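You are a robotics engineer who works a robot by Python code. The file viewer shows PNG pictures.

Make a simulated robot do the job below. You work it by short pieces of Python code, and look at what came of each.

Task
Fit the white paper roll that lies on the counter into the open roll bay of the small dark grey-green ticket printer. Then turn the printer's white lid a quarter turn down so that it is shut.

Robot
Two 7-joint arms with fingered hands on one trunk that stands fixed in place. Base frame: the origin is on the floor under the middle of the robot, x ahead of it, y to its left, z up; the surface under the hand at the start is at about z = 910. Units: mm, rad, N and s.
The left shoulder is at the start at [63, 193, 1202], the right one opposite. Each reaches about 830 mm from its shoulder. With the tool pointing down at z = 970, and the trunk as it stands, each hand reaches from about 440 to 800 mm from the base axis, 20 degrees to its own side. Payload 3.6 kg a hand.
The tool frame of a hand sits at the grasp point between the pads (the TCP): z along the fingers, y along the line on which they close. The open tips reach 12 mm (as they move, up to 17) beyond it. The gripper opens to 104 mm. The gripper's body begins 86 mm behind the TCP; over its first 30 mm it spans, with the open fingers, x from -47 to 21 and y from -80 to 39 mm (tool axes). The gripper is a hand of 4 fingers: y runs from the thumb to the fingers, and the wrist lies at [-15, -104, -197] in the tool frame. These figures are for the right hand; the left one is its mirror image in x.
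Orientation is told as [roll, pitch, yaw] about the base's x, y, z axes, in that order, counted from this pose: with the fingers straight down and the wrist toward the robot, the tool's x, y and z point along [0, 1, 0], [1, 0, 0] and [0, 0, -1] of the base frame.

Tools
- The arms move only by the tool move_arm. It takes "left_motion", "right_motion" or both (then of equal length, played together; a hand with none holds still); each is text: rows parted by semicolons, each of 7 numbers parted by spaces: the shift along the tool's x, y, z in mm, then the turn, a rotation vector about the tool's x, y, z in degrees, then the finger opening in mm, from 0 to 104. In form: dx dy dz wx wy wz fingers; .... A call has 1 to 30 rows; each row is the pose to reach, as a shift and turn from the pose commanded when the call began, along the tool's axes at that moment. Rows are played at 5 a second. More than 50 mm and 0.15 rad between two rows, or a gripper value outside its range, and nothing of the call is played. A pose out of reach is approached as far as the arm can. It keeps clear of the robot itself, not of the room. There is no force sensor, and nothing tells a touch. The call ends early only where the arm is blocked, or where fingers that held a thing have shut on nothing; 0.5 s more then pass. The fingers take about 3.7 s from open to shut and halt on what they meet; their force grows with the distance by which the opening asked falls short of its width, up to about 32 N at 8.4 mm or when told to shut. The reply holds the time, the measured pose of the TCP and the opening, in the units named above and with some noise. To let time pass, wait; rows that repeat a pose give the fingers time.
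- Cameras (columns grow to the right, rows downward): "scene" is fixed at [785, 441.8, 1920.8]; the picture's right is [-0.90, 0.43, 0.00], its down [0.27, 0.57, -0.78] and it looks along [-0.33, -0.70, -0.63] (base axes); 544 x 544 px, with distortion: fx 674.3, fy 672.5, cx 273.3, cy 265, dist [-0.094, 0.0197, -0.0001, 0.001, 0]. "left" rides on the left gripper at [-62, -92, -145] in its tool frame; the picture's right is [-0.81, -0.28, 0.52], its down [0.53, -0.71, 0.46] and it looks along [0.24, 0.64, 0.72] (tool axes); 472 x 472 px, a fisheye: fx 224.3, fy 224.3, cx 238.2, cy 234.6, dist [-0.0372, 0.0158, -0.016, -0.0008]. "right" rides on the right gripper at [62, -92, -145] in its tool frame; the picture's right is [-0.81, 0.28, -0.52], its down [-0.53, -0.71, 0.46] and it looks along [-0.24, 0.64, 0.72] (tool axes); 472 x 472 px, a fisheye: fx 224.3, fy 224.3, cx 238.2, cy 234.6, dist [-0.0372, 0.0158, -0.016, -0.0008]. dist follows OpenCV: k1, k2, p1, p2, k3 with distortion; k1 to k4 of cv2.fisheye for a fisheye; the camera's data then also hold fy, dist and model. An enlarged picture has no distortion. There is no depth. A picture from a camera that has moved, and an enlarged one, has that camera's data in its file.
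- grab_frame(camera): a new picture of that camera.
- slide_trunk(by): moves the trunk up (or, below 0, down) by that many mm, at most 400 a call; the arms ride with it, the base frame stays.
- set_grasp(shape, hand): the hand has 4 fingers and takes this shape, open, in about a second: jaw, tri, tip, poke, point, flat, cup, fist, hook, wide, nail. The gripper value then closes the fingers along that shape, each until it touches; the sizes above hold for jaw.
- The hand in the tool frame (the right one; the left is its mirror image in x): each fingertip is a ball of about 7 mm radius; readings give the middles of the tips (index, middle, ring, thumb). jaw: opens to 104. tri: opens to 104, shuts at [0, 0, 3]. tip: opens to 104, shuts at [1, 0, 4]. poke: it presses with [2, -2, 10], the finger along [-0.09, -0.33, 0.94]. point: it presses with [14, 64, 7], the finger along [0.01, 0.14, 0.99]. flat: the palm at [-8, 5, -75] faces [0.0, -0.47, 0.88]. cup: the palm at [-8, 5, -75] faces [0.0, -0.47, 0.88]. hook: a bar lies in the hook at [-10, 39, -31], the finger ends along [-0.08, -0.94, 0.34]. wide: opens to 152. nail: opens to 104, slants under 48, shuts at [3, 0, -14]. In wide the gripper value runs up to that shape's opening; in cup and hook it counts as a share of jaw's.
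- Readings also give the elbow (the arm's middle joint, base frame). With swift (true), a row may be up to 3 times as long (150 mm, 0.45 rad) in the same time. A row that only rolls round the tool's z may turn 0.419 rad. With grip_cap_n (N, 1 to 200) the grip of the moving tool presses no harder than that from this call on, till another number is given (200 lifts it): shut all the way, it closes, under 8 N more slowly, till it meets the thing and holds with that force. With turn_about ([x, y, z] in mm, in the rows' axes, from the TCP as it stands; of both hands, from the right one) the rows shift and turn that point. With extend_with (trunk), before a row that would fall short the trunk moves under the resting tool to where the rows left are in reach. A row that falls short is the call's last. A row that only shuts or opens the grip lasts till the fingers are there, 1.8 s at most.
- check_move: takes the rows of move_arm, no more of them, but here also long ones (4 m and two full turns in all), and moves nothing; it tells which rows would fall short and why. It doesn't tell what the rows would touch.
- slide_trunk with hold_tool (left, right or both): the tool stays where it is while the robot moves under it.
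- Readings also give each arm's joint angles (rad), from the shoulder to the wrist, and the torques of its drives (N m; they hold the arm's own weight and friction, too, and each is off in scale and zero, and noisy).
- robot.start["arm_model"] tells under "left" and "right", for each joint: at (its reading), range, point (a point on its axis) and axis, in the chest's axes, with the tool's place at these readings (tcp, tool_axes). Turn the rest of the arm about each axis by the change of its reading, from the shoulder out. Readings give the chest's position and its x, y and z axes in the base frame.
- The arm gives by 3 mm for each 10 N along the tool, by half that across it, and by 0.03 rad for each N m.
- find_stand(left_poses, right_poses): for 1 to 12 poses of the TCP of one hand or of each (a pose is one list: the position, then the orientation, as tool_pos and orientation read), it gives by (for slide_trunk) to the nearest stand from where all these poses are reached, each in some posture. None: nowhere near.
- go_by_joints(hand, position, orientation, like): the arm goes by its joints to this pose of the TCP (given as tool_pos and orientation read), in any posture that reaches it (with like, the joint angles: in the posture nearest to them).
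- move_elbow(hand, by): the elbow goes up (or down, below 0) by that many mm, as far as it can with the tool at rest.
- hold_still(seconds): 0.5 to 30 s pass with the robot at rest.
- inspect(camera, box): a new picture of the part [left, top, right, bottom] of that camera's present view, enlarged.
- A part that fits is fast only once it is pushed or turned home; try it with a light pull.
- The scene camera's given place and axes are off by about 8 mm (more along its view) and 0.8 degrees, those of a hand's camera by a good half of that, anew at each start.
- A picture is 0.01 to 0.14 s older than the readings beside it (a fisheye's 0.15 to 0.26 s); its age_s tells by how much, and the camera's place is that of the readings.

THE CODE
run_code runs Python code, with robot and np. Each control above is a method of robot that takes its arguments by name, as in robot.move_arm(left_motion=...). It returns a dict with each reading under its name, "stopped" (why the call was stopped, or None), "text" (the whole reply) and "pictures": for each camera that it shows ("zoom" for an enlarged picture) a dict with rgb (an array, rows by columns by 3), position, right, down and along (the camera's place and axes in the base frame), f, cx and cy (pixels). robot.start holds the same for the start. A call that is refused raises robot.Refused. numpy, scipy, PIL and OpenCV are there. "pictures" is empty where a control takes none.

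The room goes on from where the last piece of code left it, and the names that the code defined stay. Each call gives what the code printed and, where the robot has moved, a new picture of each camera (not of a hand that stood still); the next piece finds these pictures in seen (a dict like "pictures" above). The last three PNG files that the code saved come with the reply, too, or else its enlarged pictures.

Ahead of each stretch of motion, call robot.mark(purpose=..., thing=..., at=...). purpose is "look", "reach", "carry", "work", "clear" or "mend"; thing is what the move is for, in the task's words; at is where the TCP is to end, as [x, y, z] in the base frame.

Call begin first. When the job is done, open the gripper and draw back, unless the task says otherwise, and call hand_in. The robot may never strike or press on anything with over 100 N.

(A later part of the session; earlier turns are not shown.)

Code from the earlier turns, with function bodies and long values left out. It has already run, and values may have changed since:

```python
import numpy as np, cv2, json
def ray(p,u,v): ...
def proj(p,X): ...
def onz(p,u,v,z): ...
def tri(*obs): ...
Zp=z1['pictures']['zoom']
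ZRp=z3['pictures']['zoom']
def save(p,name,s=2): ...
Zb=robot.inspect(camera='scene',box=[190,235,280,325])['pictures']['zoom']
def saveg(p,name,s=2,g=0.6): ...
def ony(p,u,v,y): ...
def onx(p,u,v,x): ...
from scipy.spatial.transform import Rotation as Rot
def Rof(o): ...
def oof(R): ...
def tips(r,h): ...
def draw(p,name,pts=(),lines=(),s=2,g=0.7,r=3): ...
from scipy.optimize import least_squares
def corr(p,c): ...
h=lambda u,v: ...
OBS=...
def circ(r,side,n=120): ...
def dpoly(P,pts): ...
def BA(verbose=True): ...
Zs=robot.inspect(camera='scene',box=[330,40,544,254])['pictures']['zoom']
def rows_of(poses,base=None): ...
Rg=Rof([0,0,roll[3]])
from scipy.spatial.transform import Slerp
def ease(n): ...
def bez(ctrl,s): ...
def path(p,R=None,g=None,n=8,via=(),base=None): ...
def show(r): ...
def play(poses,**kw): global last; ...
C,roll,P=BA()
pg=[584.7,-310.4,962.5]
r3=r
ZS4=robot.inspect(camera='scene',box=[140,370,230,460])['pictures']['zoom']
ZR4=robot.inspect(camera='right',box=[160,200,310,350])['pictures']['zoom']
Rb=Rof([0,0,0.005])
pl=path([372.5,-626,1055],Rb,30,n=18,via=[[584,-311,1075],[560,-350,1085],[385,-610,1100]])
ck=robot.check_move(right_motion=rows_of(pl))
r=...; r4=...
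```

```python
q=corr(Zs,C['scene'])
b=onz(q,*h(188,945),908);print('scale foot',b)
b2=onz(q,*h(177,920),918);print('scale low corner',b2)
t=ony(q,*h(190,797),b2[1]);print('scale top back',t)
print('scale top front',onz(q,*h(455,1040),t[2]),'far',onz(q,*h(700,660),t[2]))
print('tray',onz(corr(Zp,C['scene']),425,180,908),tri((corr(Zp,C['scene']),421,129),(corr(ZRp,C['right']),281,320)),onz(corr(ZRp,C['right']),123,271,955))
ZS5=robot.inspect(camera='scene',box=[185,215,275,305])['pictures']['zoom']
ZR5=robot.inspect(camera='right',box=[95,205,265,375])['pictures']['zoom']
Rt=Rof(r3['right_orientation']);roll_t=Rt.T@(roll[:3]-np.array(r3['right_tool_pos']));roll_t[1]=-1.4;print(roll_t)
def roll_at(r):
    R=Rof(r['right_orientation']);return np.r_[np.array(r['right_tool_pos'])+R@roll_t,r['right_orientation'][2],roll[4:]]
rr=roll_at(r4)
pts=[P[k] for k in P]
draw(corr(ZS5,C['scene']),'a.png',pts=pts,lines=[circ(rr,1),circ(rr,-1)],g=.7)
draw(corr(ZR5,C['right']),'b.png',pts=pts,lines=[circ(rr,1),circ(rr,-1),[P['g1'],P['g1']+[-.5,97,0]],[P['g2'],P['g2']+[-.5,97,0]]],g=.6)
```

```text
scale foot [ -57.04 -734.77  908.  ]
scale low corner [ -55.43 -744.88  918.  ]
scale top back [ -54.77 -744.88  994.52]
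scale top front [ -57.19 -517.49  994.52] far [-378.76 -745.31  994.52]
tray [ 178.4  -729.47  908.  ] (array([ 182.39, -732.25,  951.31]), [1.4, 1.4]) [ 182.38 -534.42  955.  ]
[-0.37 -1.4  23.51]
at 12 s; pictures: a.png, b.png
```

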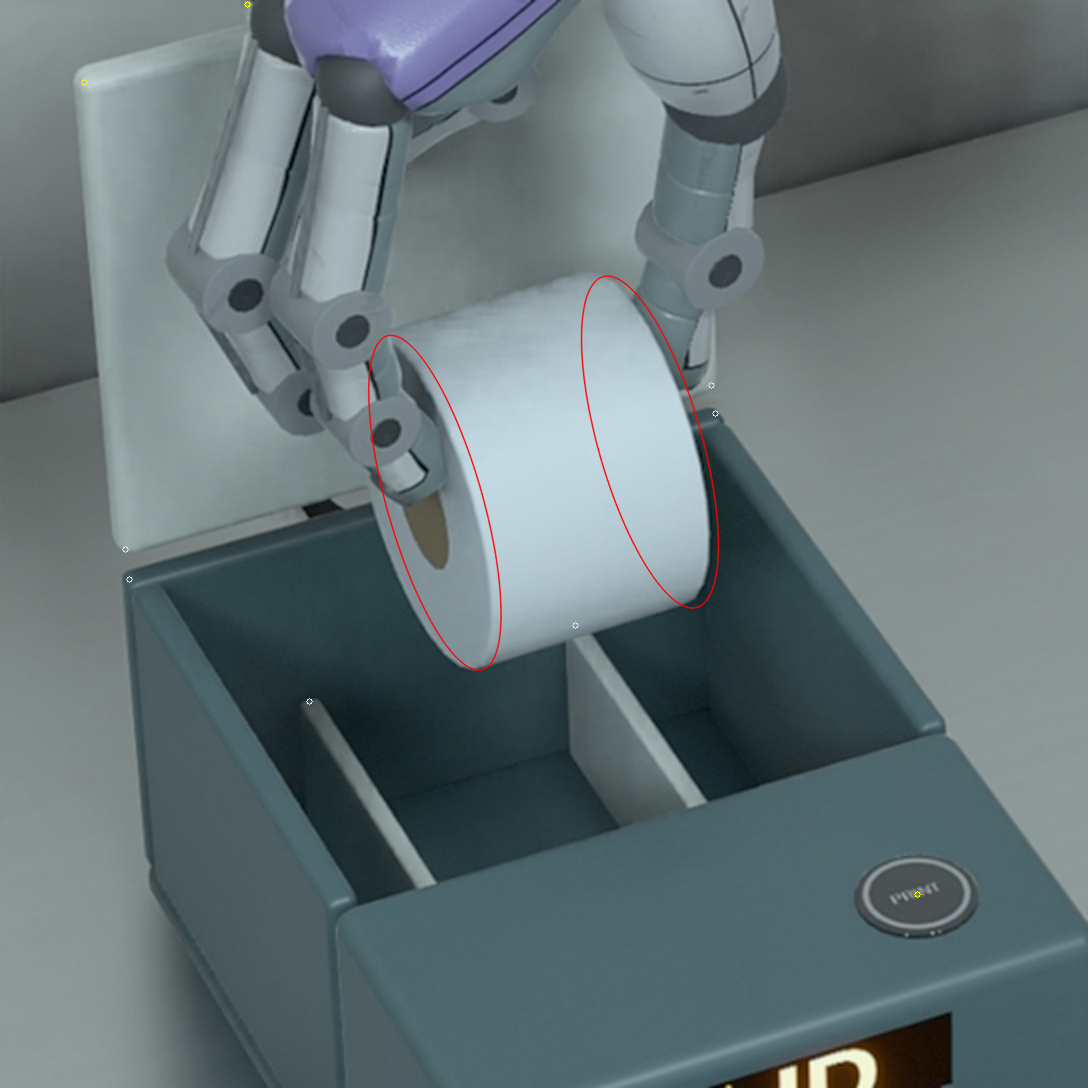

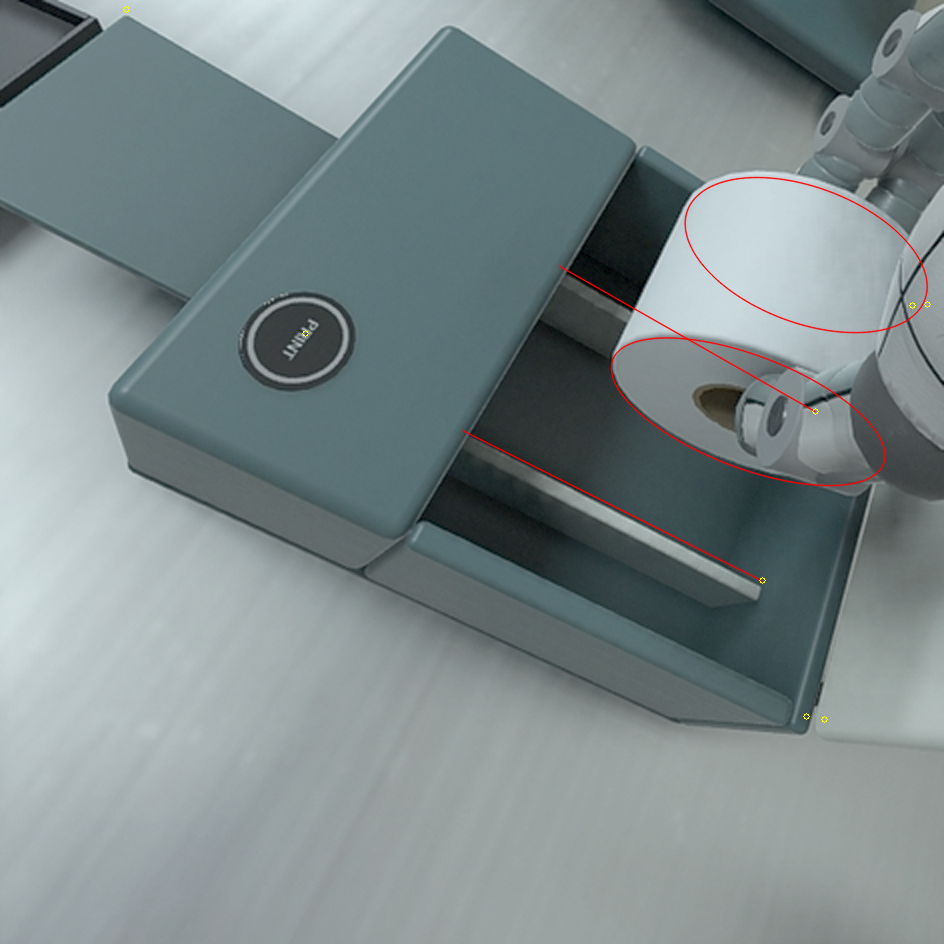

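```python
OBS['button'].append(('right',ZR5,h(299,339)));OBS['tray1'].append(('right',ZR5,h(126,15)));OBS['g2'].append(('right',ZR5,h(760,591)))
OBS['back_m'].append(('right',ZR5,h(803,728)));OBS['lid_bm'].append(('right',ZR5,h(821,733)))
OBS['mid_p']=[('scene',ZS5,h(335,906)),('right',ZR5,h(645,150))]
OBS['mid_m']=[('scene',ZS5,h(940,724)),('right',ZR5,h(412,545))]
OBS['fr_p']=[('scene',Zb,h(416,888)),('right',ZR5,h(449,31))]
OBS['fr_m']=[('scene',Zb,h(1031,697)),('right',ZR5,h(114,395))]
C,roll,P=BA()
def circ2(x,side,n=120):
    c=x[:3];yaw,pit=x[3:5];a=np.array([np.cos(yaw)*np.cos(pit),np.sin(yaw)*np.cos(pit),-np.sin(pit)]);b=np.array([-np.sin(yaw),np.cos(yaw),0]);e=np.cross(a,b);t=np.linspace(0,2*np.pi,n+1)[:,None]
    return c+a*side*roll[5]/2+roll[4]*(np.cos(t)*b+np.sin(t)*e)
ZS6=robot.inspect(camera='scene',box=[205,228,255,278])['pictures']['zoom']
ZR6=robot.inspect(camera='right',box=[178,232,268,322])['pictures']['zoom']
saveg(ZS6,'a.png',g=1);saveg(ZR6,'b.png',g=1)
```

```text
cost 15.249513163943394 184 max 1.4563656459872147 6
scene [-0.05  0.66 -0.12] [-1.93 -1.8   0.51]
right [-0.41 -0.4  -0.06] [-0.51 -1.1  -2.97]
left [ 0.11  0.2  -0.05] [ 0.79 -1.3  -4.29]
roll [ 585.74 -309.84  937.48    0.21   30.9    41.56] 12.300046123381463 [1.31 1.94 2.13 0.01 0.23 0.35]
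stA [ 547.08 -378.62  906.64] [1.38 2.05 2.28]
stB [ 561.9  -413.39  906.41] [1.41 2.12 2.26]
button [ 335.34 -538.82  985.43] [1.37 1.9  2.13]
tray1 [ 397.65 -448.66  949.15] [1.36 1.86 2.08]
tray2 [ 342.05 -447.53  949.89] [1.37 2.   2.38]
lid_tp [ 428.23 -687.59 1092.24] [1.5  2.24 2.17]
lid_tm [ 310.19 -688.25 1092.28] [1.49 2.15 2.2 ]
lid_bm [ 309.64 -687.09  987.05] [1.46 2.13 2.42]
lid_bp [ 428.02 -686.55  987.17] [1.57 2.34 2.41]
tab_tp [ 393.74 -696.86 1108.34] [1.5  2.28 2.26]
tab_tm [ 344.83 -697.98 1107.34] [1.5  2.31 2.34]
tab_bp [ 394.23 -695.71 1093.75] [1.5  2.29 2.29]
tab_bm [ 344.65 -697.03 1092.86] [1.5  2.31 2.37]
g2 [ 341.87 -680.65  943.85] [1.5  2.19 2.59]
g1 [ 396.46 -679.66  945.09] [1.57 2.4  2.67]
back_m [ 309.69 -685.22  981.65] [1.46 2.13 2.43]
back_p [ 428.28 -684.61  981.65] [1.57 2.34 2.42]
core_m [ 565.51 -314.09  936.96] [1.47 1.96 2.77]
mid_p [ 427.65 -583.63  981.26] [1.49 2.01 2.12]
mid_m [ 310.09 -582.41  982.25] [1.4  1.96 2.28]
fr_p [ 427.17 -519.49  981.06] [1.44 1.93 2.05]
fr_m [ 311.71 -517.36  983.14] [1.37 1.85 2.16]
at 12 s; pictures: a.png, b.png
```

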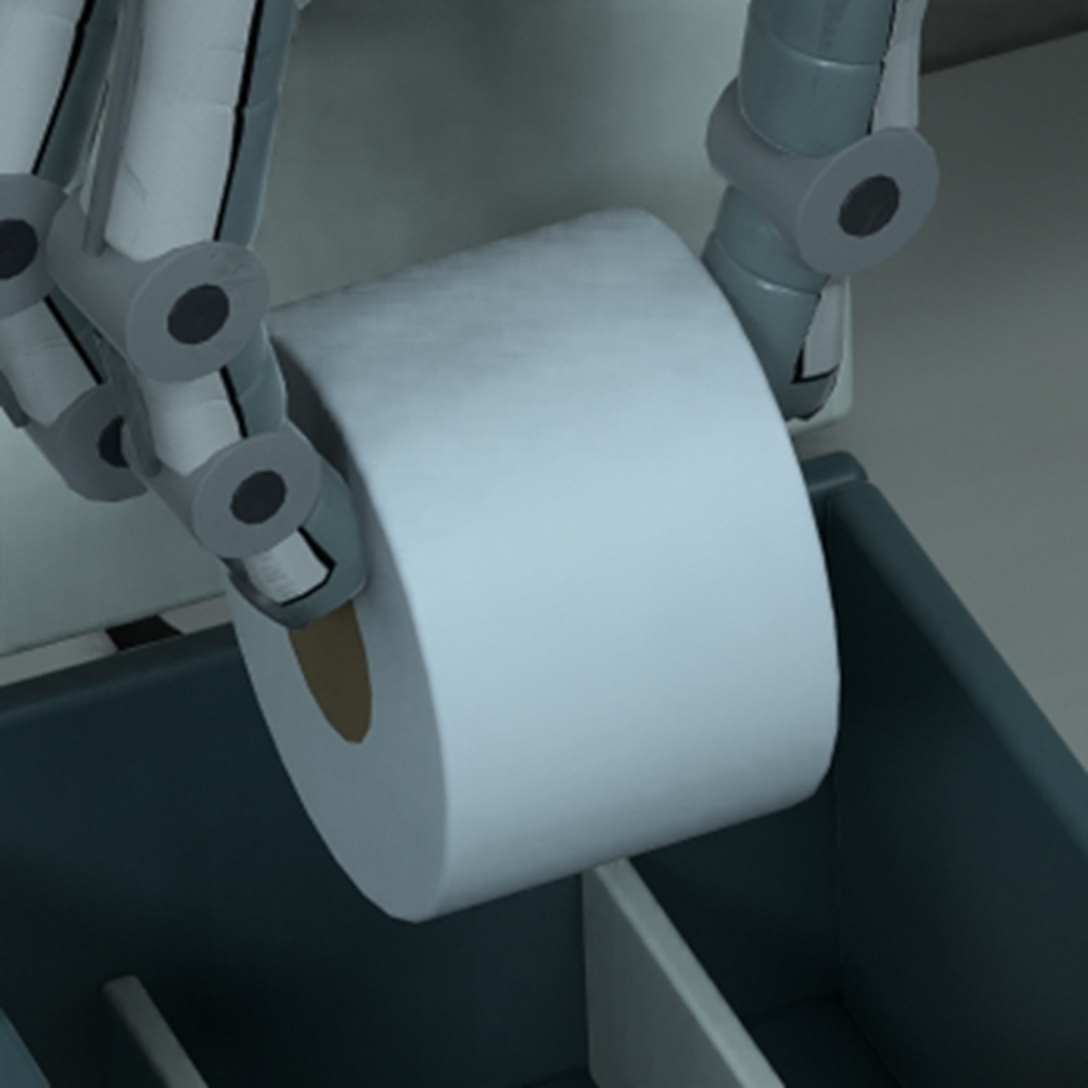

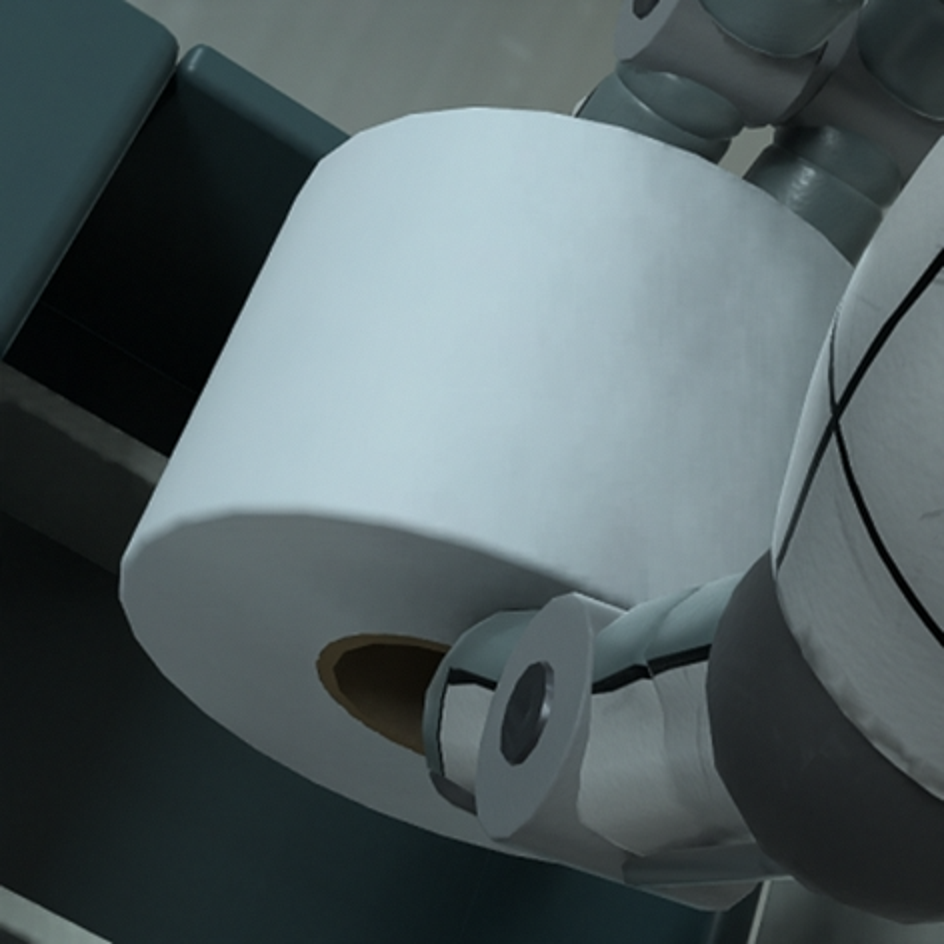

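```python
RIM2=[('scene',ZS6,1,[h(*q) for q in [(232,620),(265,710),(310,800),(360,880),(410,920),(446,860),(442,740),(410,590),(365,470),(320,385)]]),
('scene',ZS6,-1,[h(*q) for q in [(645,210),(695,255),(745,340),(790,445),(822,550),(838,680),(832,760)]]),
('right',ZR6,-1,[h(*q) for q in [(119,590),(165,678),(250,745),(350,798),(450,834),(170,531),(260,513),(370,520),(480,550)]]),
('right',ZR6,1,[h(*q) for q in [(350,137),(420,113),(500,107),(600,123),(700,157),(790,208),(845,256)]])]
def fitroll(RIM2,x0):
    def res(x):
        out=[]
        for c,p,side,pts in RIM2:
            q=corr(p,C[c]);dz=(x[:3]-q['position'])@q['along'];out+=list(dpoly(proj(q,circ2(x,side)),np.array(pts))*dz/q['f'])
        return np.array(out)
    s=least_squares(res,x0,x_scale=[1,1,1,.02,.02]);print('rms',np.sqrt(np.mean(s.fun**2)));return s.x
xh=fitroll(RIM2,[371,-625,1031,0,0]);print(xh[:3],np.degrees(xh[3:]))
q=corr(Zb,C['scene'])
yb=-679.5
for n,(u,v) in dict(floor_corner=(650,465),g1_top_l=(240,460),g1_top_r=(259,457),g2_top_l=(505,385),g2_top_r=(524,380),g2_bot=(509,510),inb_p=(103,347),inb_m=(643,192)).items():
    print(n,ony(q,*h(u,v),yb))
print(onz(q,*h(298,660),982),onz(q,*h(858,490),982))
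q=corr(ZR5,C['right']);print('guides front',onz(q,*h(462,441),944.5),onz(q,*h(561,277),944.5),'back',onz(q,*h(760,591),944.5))
draw(corr(ZS6,C['scene']),'a.png',lines=[circ2(xh,1),circ2(xh,-1)],s=1)
draw(corr(ZR6,C['right']),'b.png',lines=[circ2(xh,1),circ2(xh,-1)],s=1)
```

```text
rms 0.2102452955583267
[ 371.39 -624.97 1031.3 ] [1.25 0.81]
floor_corner [ 314.85 -679.5   915.18]
g1_top_l [ 398.52 -679.5   945.81]
g1_top_r [ 394.71 -679.5   945.21]
g2_top_l [ 344.41 -679.5   945.39]
g2_top_r [ 340.48 -679.5   945.27]
g2_bot [ 344.58 -679.5   914.34]
inb_p [ 423.65 -679.5   981.71]
inb_m [ 314.92 -679.5   982.27]
[ 423.9  -582.22  982.  ] [ 314.93 -582.82  982.  ]
guides front [ 341.68 -583.39  944.5 ] [ 396.08 -584.23  944.5 ] back [ 341.27 -680.56  944.5 ]
at 12 s; pictures: a.png, b.png
```

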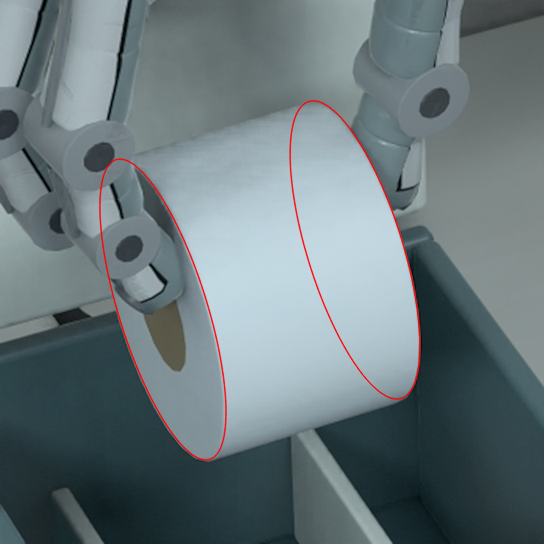

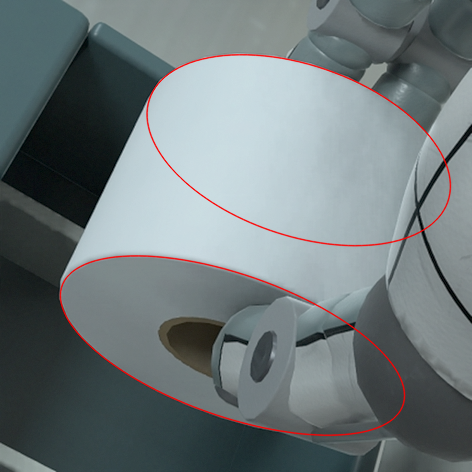

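```python
q=corr(ZS6,C['scene']);T=np.array(r4['right_tool_pos'])
for n,uv,dy in [('mDIP',(122,440),-1),('mPIP',(8,250),-1),('iDIP',(258,497),17),('iPIP',(198,314),17),('tIP',(868,206),11)]:
    print(n,ony(q,*h(*uv),T[1]+dy)-T)
Rb2=Rof([0,-0.008,-0.017])
robot.mark(purpose='carry',thing='white paper roll',at=[370.2,-627.5,968.3])
pl=path([370.2,-627.5,968.3],Rb2,30,n=11,via=[[370.2,-627.5,1035],[370.2,-627.5,1000]])
pl=[(p,(Rb2 if i>=3 else Slerp([0,1],Rot.from_matrix([Rb,Rb2]))((i+1)/4).as_matrix()),g) for i,(p,R,g) in enumerate(pl)]
r=play(pl);r5=r
ZS7=robot.inspect(camera='scene',box=[185,220,275,310])['pictures']['zoom']
ZR7=robot.inspect(camera='right',box=[130,205,290,365])['pictures']['zoom']
xe=np.r_[xh[:3]+np.array(r['right_tool_pos'])-T,0,0];print(xe)
draw(corr(ZS7,C['scene']),'a.png',pts=[P[k] for k in P],lines=[circ2(xe,1),circ2(xe,-1)],g=.7)
draw(corr(ZR7,C['right']),'b.png',pts=[P[k] for k in P],lines=[circ2(xe,1),circ2(xe,-1)],g=.6)
```

```text
mDIP [39.32 -1.    4.24]
mPIP [49.6  -1.   30.46]
iDIP [32.24 17.    7.57]
iPIP [37.26 17.   31.18]
tIP [-34.59  11.    17.34]
["right joints allow a turn about the tool's z of: [2.094, -1.047]"]
stopped None t 14.0
  right_tool_pos [369.8, -624.9, 969.8]
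  right_orientation [0.004, -0.009, -0.011]
  right_opening 33.9
  right_fingertips [[9.1, 24.0, 3.7], [-8.8, 23.8, 3.9], [-25.4, -3.4, -65.4], [1.1, -27.8, 2.7]]
  right_joint angles [0.319, 0.998, 0.853, 1.426, 1.173, -1.506, -0.541]
  right_joint torques [4.0, 14.45, 3.41, 3.7, 0.21, 0.3, 0.01]
  right_elbow [64.9, -466.8, 1049.1]
  chest position [44.5, 0.8, 1210.4]
  cmd [ 370.2 -627.5  968.3] [-0.0, -0.008, -0.017]
[ 368.89 -625.17  946.6     0.      0.  ]
at 14 s; pictures: scene, right, a.png, b.png
```

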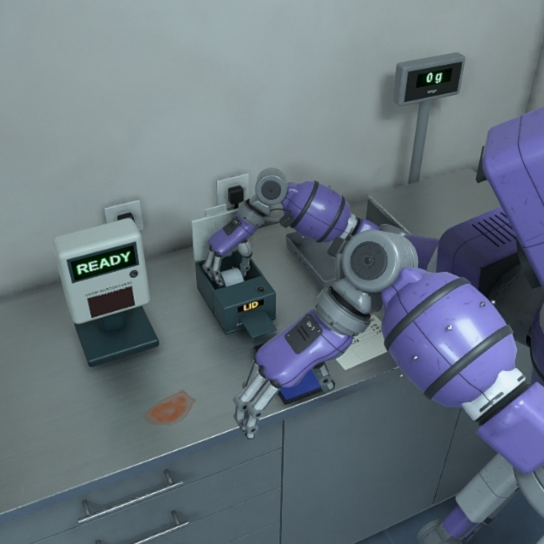

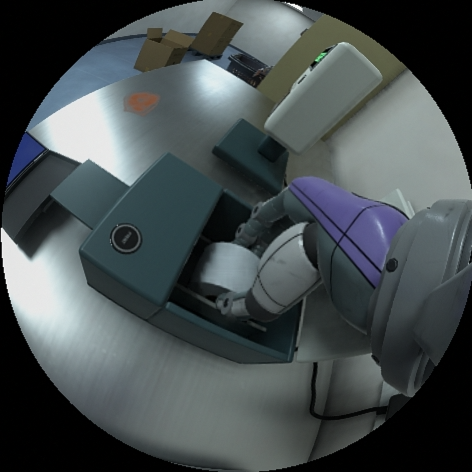

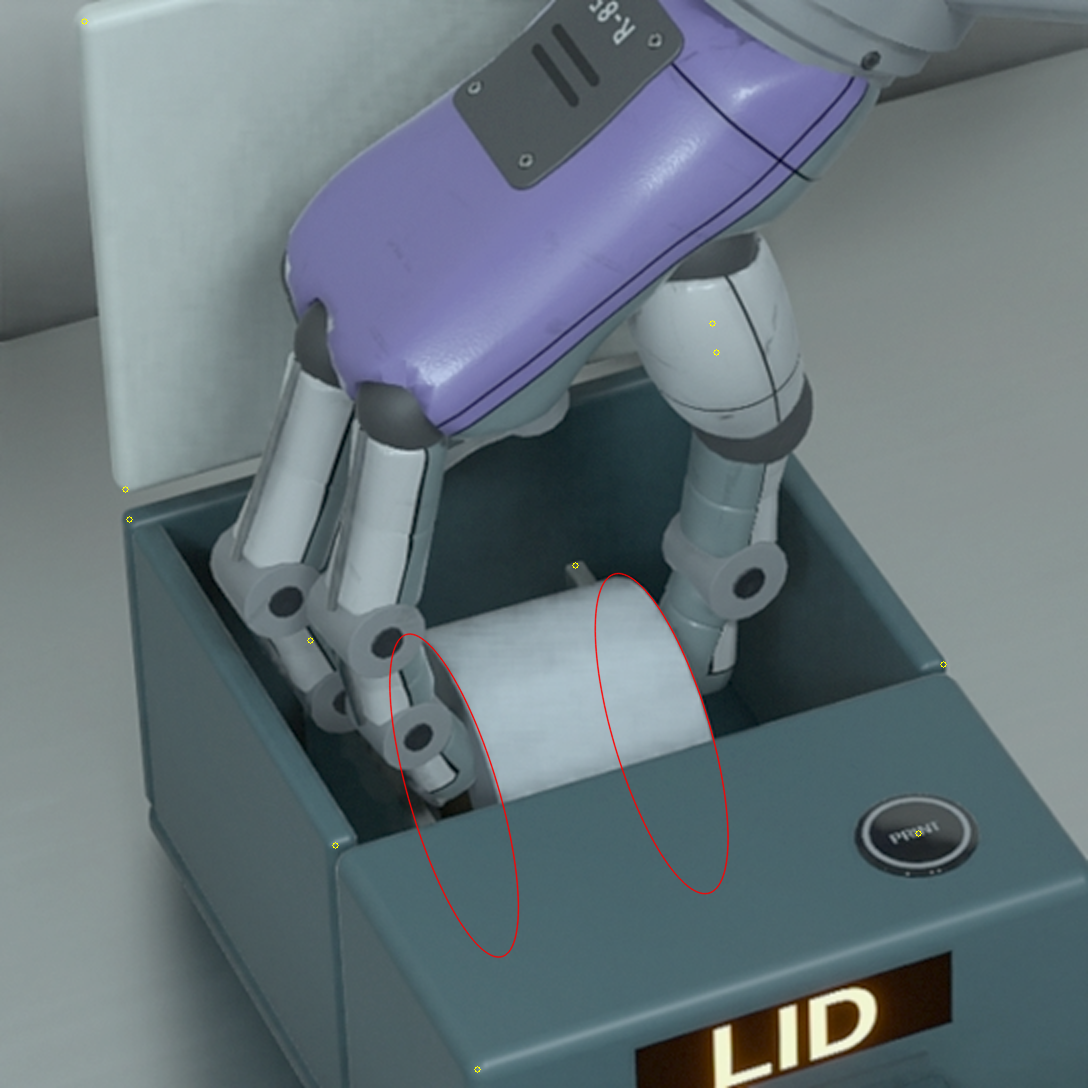

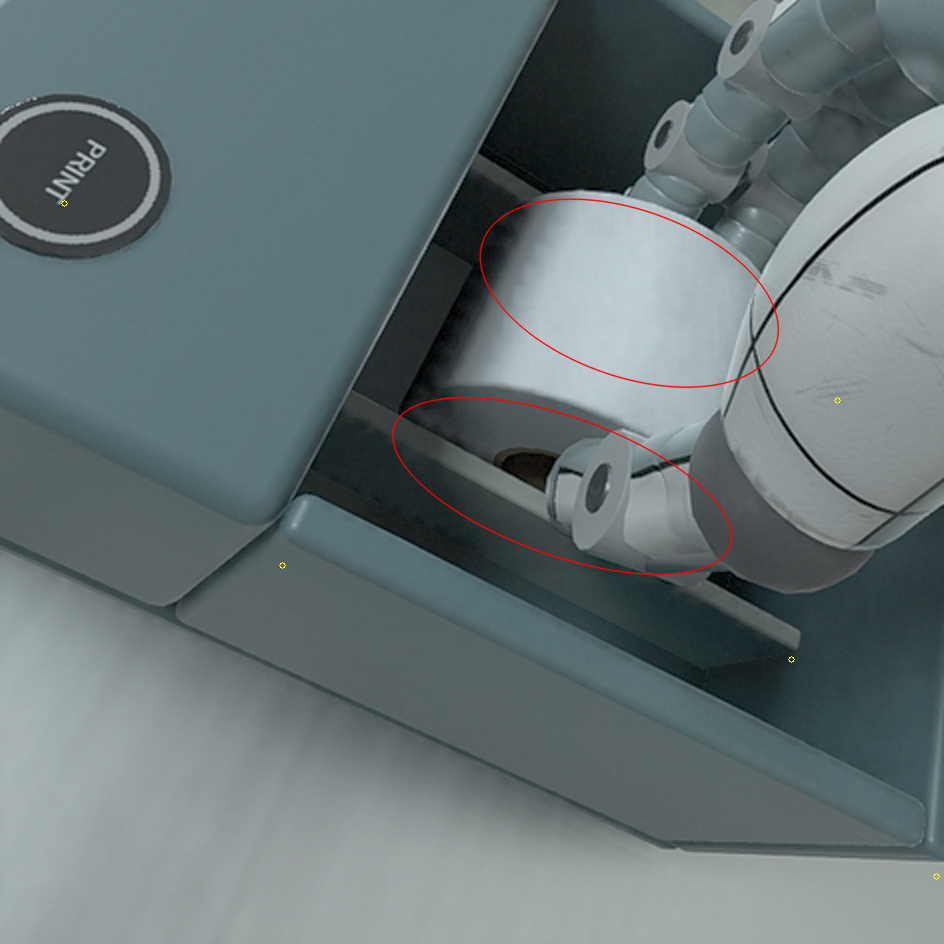

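```python
robot.mark(purpose='carry',thing='white paper roll',at=[370.2,-627.5,966])
r=play([([370.2,-627.3,967],Rb2,30),([370.2,-627.2,965.8],Rb2,30)]);r6=r
ZS7=robot.inspect(camera='scene',box=[185,220,275,310])['pictures']['zoom']
ZR7=robot.inspect(camera='right',box=[130,205,290,365])['pictures']['zoom']
xe=np.r_[xh[:3]+np.array(r['right_tool_pos'])-T,0,0];print(xe)
draw(corr(ZS7,C['scene']),'a.png',pts=[P[k] for k in P],lines=[circ2(xe,1),circ2(xe,-1)],g=.7)
draw(corr(ZR7,C['right']),'b.png',pts=[P[k] for k in P],lines=[circ2(xe,1),circ2(xe,-1)],g=.6)
```

```text
["right joints allow a turn about the tool's z of: [2.094, -1.047]"]
stopped None t 14.9
  right_tool_pos [370.1, -624.8, 969.3]
  right_orientation [0.002, -0.009, -0.013]
  right_opening 34.5
  right_fingertips [[9.1, 24.0, 3.7], [-8.8, 23.8, 3.9], [-25.4, -3.4, -65.4], [1.1, -27.8, 2.7]]
  right_joint angles [0.319, 0.997, 0.853, 1.428, 1.171, -1.503, -0.543]
  right_joint torques [3.03, 12.81, 2.29, 2.79, 0.02, 0.05, -0.05]
  right_elbow [64.3, -465.2, 1049.4]
  chest position [44.2, 0.3, 1210.4]
  cmd [ 370.2 -627.2  965.8] [-0.0, -0.008, -0.017]
[ 369.19 -625.07  946.1     0.      0.  ]
at 15 s; pictures: scene, a.png, b.png
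```

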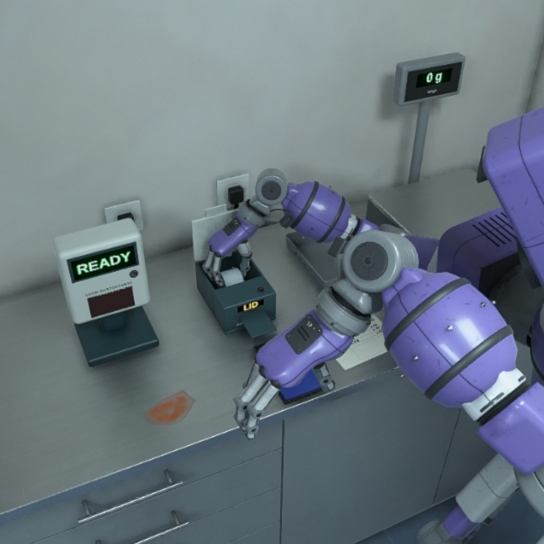

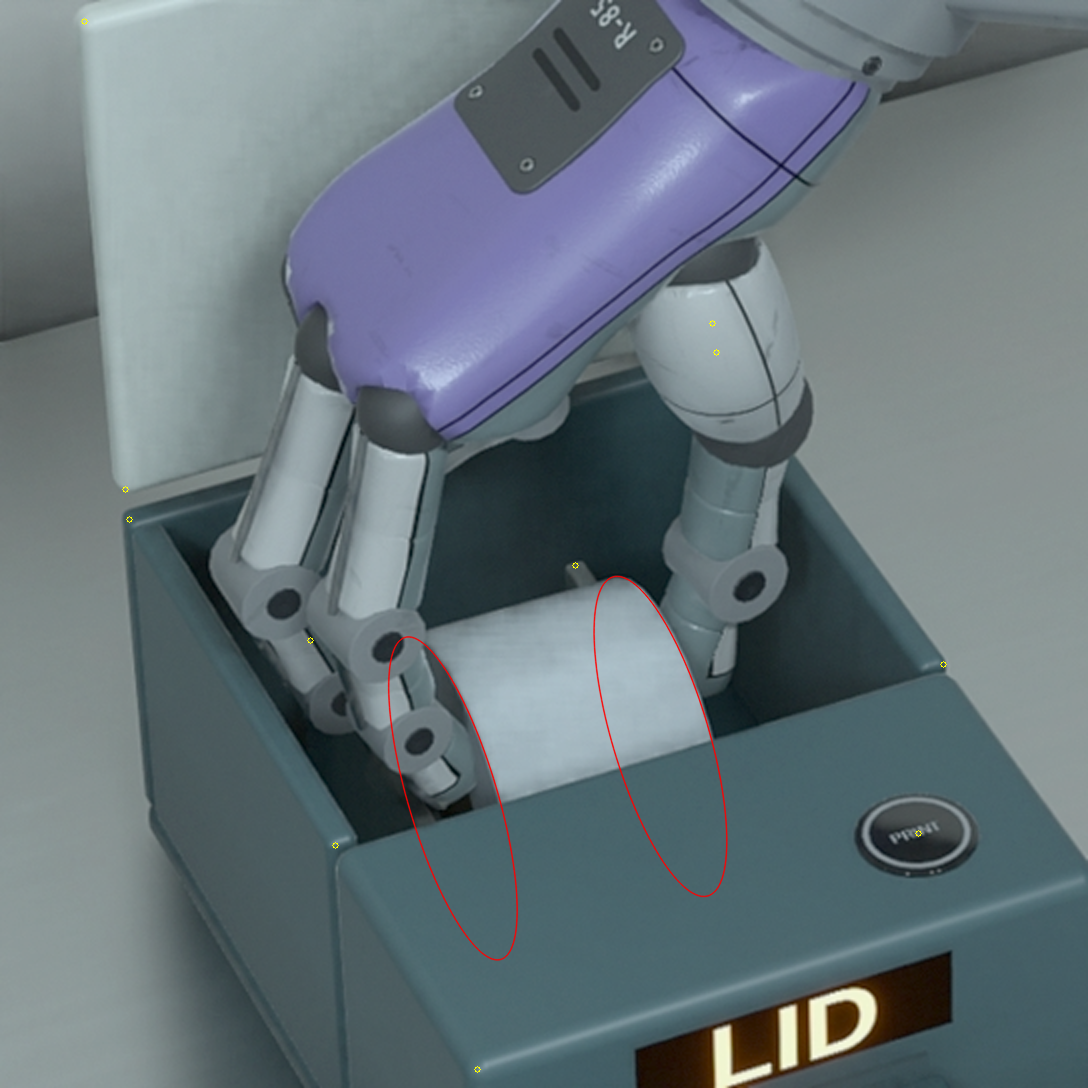

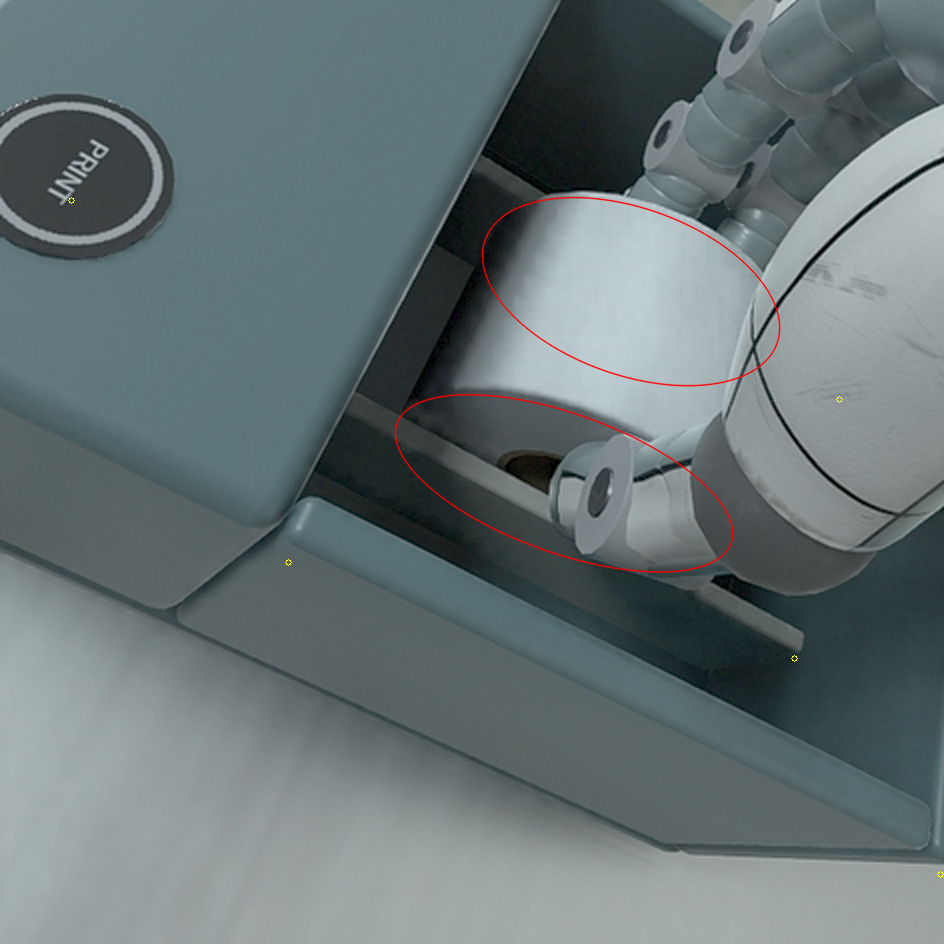

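```python
from scipy.interpolate import PchipInterpolator
p0=np.array([368.5,-626.2,969.5])
rel=[([370,-626.2,968.5],Rb2,30),([370,-626.2,968.5],Rb2,48)]
key_t=[0,1,3,6,10,13,15,17,19]
key=np.array([[370,-626.2,968.5,-.017],[368.5,-626,973,-.017],[368.3,-624,1003,-.04],[368.5,-615,1055,-.40],[369,-616,1108,-.96],[369.5,-634,1132,-1.38],[370,-660,1137,-1.54],[370,-681,1130,-1.571],[370,-684,1122,-1.571]])
f=PchipInterpolator(key_t,key)
up=[(f(t)[:3],Rof([0,0,f(t)[3]]),48) for t in range(1,20)]
HS=[([9,31,4],7),([-9,31,4],7),([0,-31,3],7),([-9,46,-4],9),([-9,54,-30],10),([9,39,-7],9),([9,42,-31],10),([0,-38,-17],11),([-37,30,-70],12),([-37,12,-35],10),([-37,-10,-45],10),([-35,-10,-95],14),([-15,-55,-130],40)]
def boxd(X,lo,hi): return np.linalg.norm(np.maximum(0,np.maximum(np.array(lo)-X,X-np.array(hi))))
for p,R,g in up:
    d=min(min(boxd(p+R@np.array(c),[309,-692,984],[430,-685,1094]),boxd(p+R@np.array(c),[344,-700,1088],[396,-690,1110]))-rad for c,rad in HS)
    print(p,round(oof(R)[2],2),round(d,1))
Rl=Rof([0,0,-np.pi/2]);H=np.array([-687.,984.])
def arc(th,rr=115,off=19):
    t=np.radians(th);y=H[0]+rr*np.sin(t)-off*np.cos(t);z=H[1]+rr*np.cos(t)+off*np.sin(t)
    return np.array([370,y,z])-Rl@np.array([0,31,4.])
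print(robot.check_move(right_motion=rows_of(rel+up+[(arc(a),Rl,48) for a in (-3,15,30,45,60,75,90)]))['text'])
```

```text
[ 368.5 -626.   973. ] -0.02 5.8
[ 368.35 -625.29  985.63] -0.02 10.0
[ 368.3 -624.  1003. ] -0.04 10.8
[ 368.33 -621.02 1020.24] -0.11 11.8
[ 368.41 -617.01 1038.36] -0.25 16.5
[ 368.5 -615.  1055. ] -0.4 20.9
[ 368.6  -615.06 1069.93] -0.53 23.8
[ 368.72 -615.25 1084.13] -0.67 25.0
[ 368.86 -615.56 1097.01] -0.82 21.5
[ 369. -616. 1108.] -0.96 22.2
[ 369.15 -619.02 1117.79] -1.11 19.4
[ 369.31 -625.7  1126.33] -1.26 18.0
[ 369.5 -634.  1132. ] -1.38 18.6
[ 369.8  -646.2  1135.42] -1.48 17.6
[ 370. -660. 1137.] -1.54 16.0
[ 370.   -672.75 1134.43] -1.56 13.8
[ 370. -681. 1130.] -1.57 13.0
[ 370.   -683.16 1126.13] -1.57 11.6
[ 370. -684. 1122.] -1.57 10.0
every row is in reach
right fingertips at the last pose, as now bent (base frame): [[378.0, -564.0, 1003.0], [360.0, -564.0, 1003.0], [344.0, -536.0, 1072.0], [370.0, -513.0, 1004.0]]
at 15 s; pictures: scene
```

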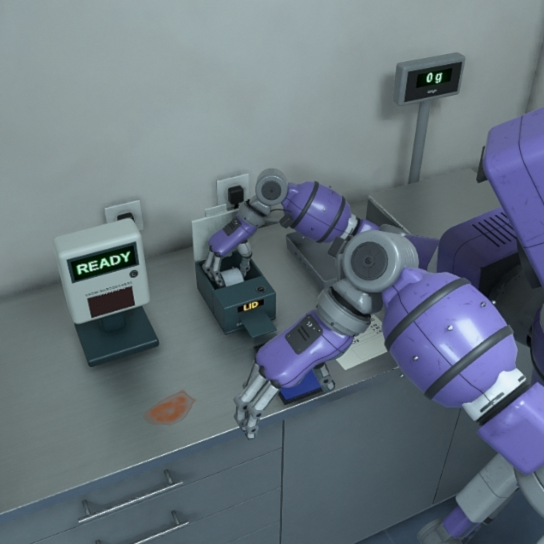

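```python
robot.mark(purpose='clear',thing='white paper roll',at=[370,-626,969])
r=play(rel)
if r['stopped'] is None and r['right_opening']>42:
    robot.mark(purpose='reach',thing="printer's white lid",at=[370,-684,1122])
    r=play(up);r7=r
    ZS8=robot.inspect(camera='scene',box=[165,170,305,310])['pictures']['zoom']
    ZR8=robot.inspect(camera='right',box=[130,195,320,385])['pictures']['zoom']
    draw(corr(ZS8,C['scene']),'a.png',pts=[P[k] for k in P]+list(tips(r,'right')),lines=[circ2(xe,1),circ2(xe,-1)],g=.7)
    draw(corr(ZR8,C['right']),'b.png',pts=[P[k] for k in P]+list(tips(r,'right')),lines=[circ2(xe,1),circ2(xe,-1)],g=.7)
    print(tips(r,'right'))
```

```text
["right joints allow a turn about the tool's z of: [1.745, -1.047]"]
stopped None t 16.5
  right_tool_pos [368.0, -624.3, 967.9]
  right_orientation [0.002, -0.01, -0.013]
  right_opening 48.6
  right_fingertips [[8.4, 31.0, 3.7], [-8.9, 31.2, 4.3], [-25.5, -6.8, -56.7], [-0.2, -33.1, 3.0]]
  right_joint angles [0.314, 0.988, 0.859, 1.436, 1.168, -1.503, -0.539]
  right_joint torques [5.91, 15.74, 3.95, 4.2, 0.63, 0.77, 0.01]
  right_elbow [61.9, -466.2, 1047.7]
  chest position [44.2, -0.1, 1209.9]
  cmd [ 370.  -626.2  968.5] [-0.0, -0.008, -0.017]
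["right joints allow a turn about the tool's z of: [1.047, -1.745]"]
stopped None t 20.6
  right_tool_pos [368.9, -683.3, 1121.5]
  right_orientation [0.0, 0.002, -1.568]
  right_opening 49.0
  right_fingertips [[8.1, 30.8, 4.2], [-8.9, 31.2, 4.3], [-25.5, -6.8, -56.7], [-0.2, -33.1, 3.0]]
  right_joint angles [0.36, 1.607, 0.426, 1.395, 0.902, -1.745, 1.227]
  right_joint torques [7.72, 16.12, 5.91, 0.89, -0.67, 0.16, 0.0]
  right_elbow [88.7, -501.8, 1226.0]
  chest position [44.5, -0.3, 1209.8]
  cmd [ 370. -684. 1122.] [0.0, 0.0, -1.571]
[[ 377.09 -714.07 1117.24]
 [ 360.09 -714.52 1117.14]
 [ 343.38 -676.68 1178.21]
 [ 368.61 -650.19 1118.57]]
at 21 s; pictures: scene, right, a.png, b.png
```

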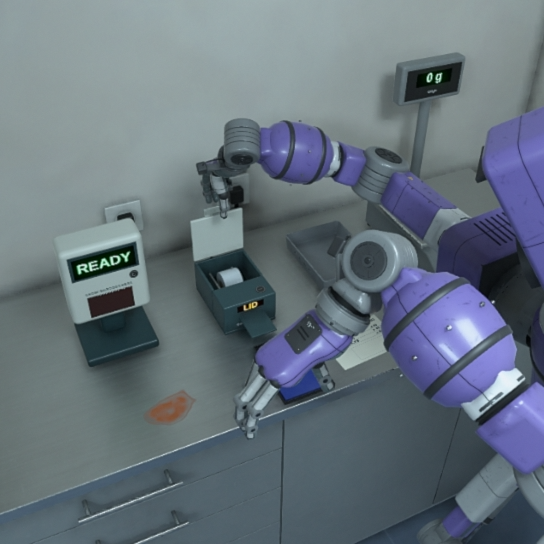

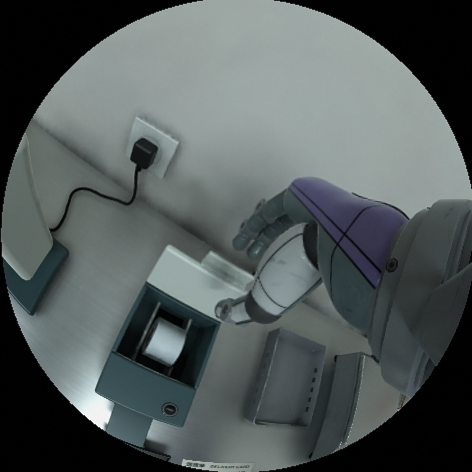

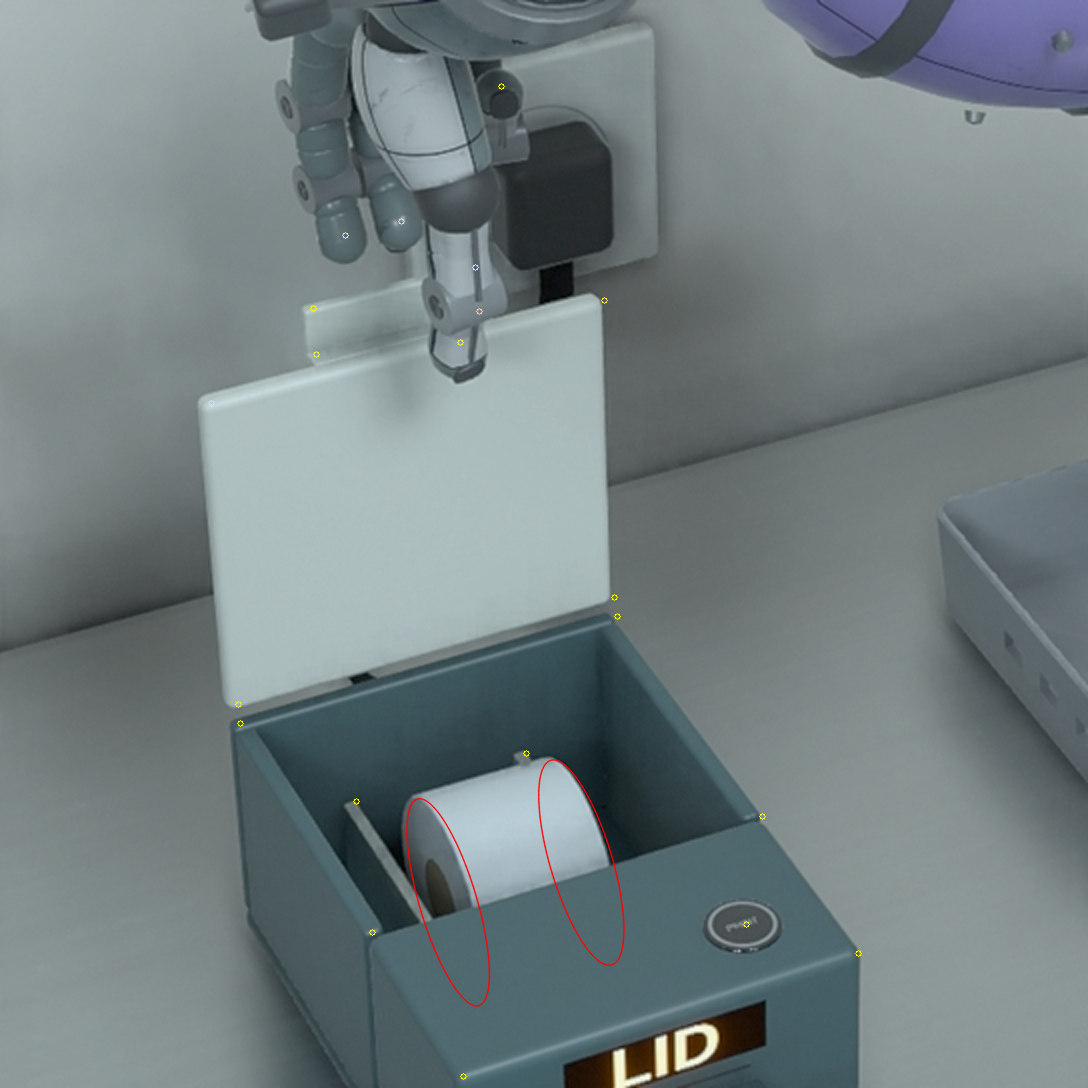

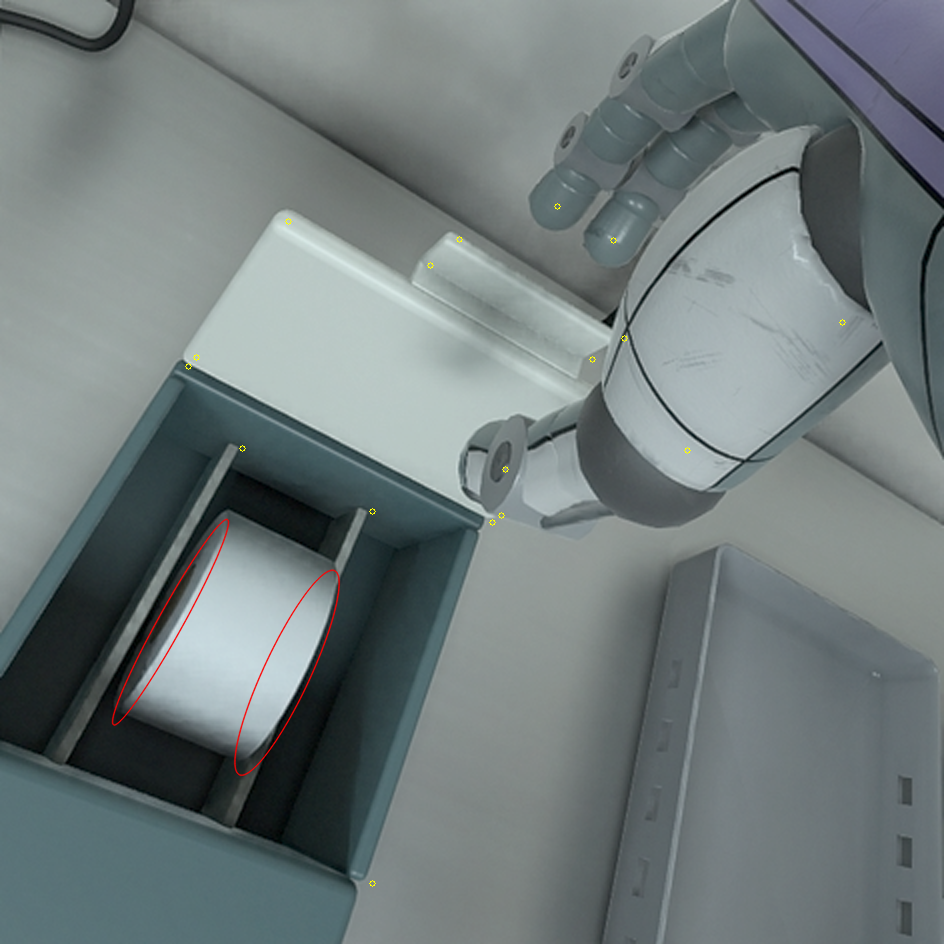

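```python
H=np.array([-688.,984.5])
def arc(th,rr=113,off=19):
    t=np.radians(th);y=H[0]+rr*np.sin(t)-off*np.cos(t);z=H[1]+rr*np.cos(t)+off*np.sin(t)
    return np.array([372,y,z])-Rl@np.array([0,31,4.])
robot.mark(purpose='work',thing="printer's white lid",at=arc(90).round().tolist())
pl=[([371,-684,1116],Rl,48),([372,-683,1107],Rl,48),([372,-680.5,1102],Rl,48)]+[(arc(a),Rl,48) for a in (0,3,7,12,18,24,30,36,42,48,54,60,65,69,72)]
r=play(pl);r8=r
def lidlines(th,dx=2):
    t=np.radians(th)
    def q(x,rr,off): return [x+dx,H[0]+rr*np.sin(t)-off*np.cos(t),H[1]+rr*np.cos(t)+off*np.sin(t)]
    return [[q(309,2.5,o),q(429,2.5,o),q(429,108,o),q(309,108,o),q(309,2.5,o)] for o in (-1.5,4.5)]+[[q(344,104,11.5),q(394,104,11.5),q(394,124,11.5),q(344,124,11.5),q(344,104,11.5)]]
ZS9=robot.inspect(camera='scene',box=[180,210,290,320])['pictures']['zoom']
ZR9=robot.inspect(camera='right',box=[140,170,320,350])['pictures']['zoom']
draw(corr(ZS9,C['scene']),'a.png',pts=list(tips(r,'right'))+[P['button']],lines=lidlines(72),g=.8)
draw(corr(ZR9,C['right']),'b.png',pts=list(tips(r,'right')),lines=lidlines(72),g=.8)
print(tips(r,'right'))
```

```text
["right joints allow a turn about the tool's z of: [2.094, -4.014]"]
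stopped None t 24.7
  right_tool_pos [370.1, -554.6, 1042.3]
  right_orientation [0.002, 0.001, -1.568]
  right_opening 48.6
  right_fingertips [[8.1, 30.8, 4.2], [-8.0, 30.4, 3.8], [-25.5, -6.8, -56.7], [-0.3, -31.9, 3.3]]
  right_joint angles [0.297, 1.391, 0.408, 1.922, 0.81, -1.986, 1.611]
  right_joint torques [7.58, 13.89, 5.65, 0.97, -0.51, -0.09, 0.0]
  right_elbow [82.5, -500.5, 1154.8]
  chest position [44.3, 0.9, 1210.0]
  cmd [ 372.   -555.4  1041.49] [0.0, 0.0, -1.571]
[[ 378.29 -585.37 1038.09]
 [ 362.19 -585.02 1038.45]
 [ 344.47 -547.93 1098.96]
 [ 369.72 -522.7  1039.03]]
at 25 s; pictures: scene, right, a.png, b.png
```

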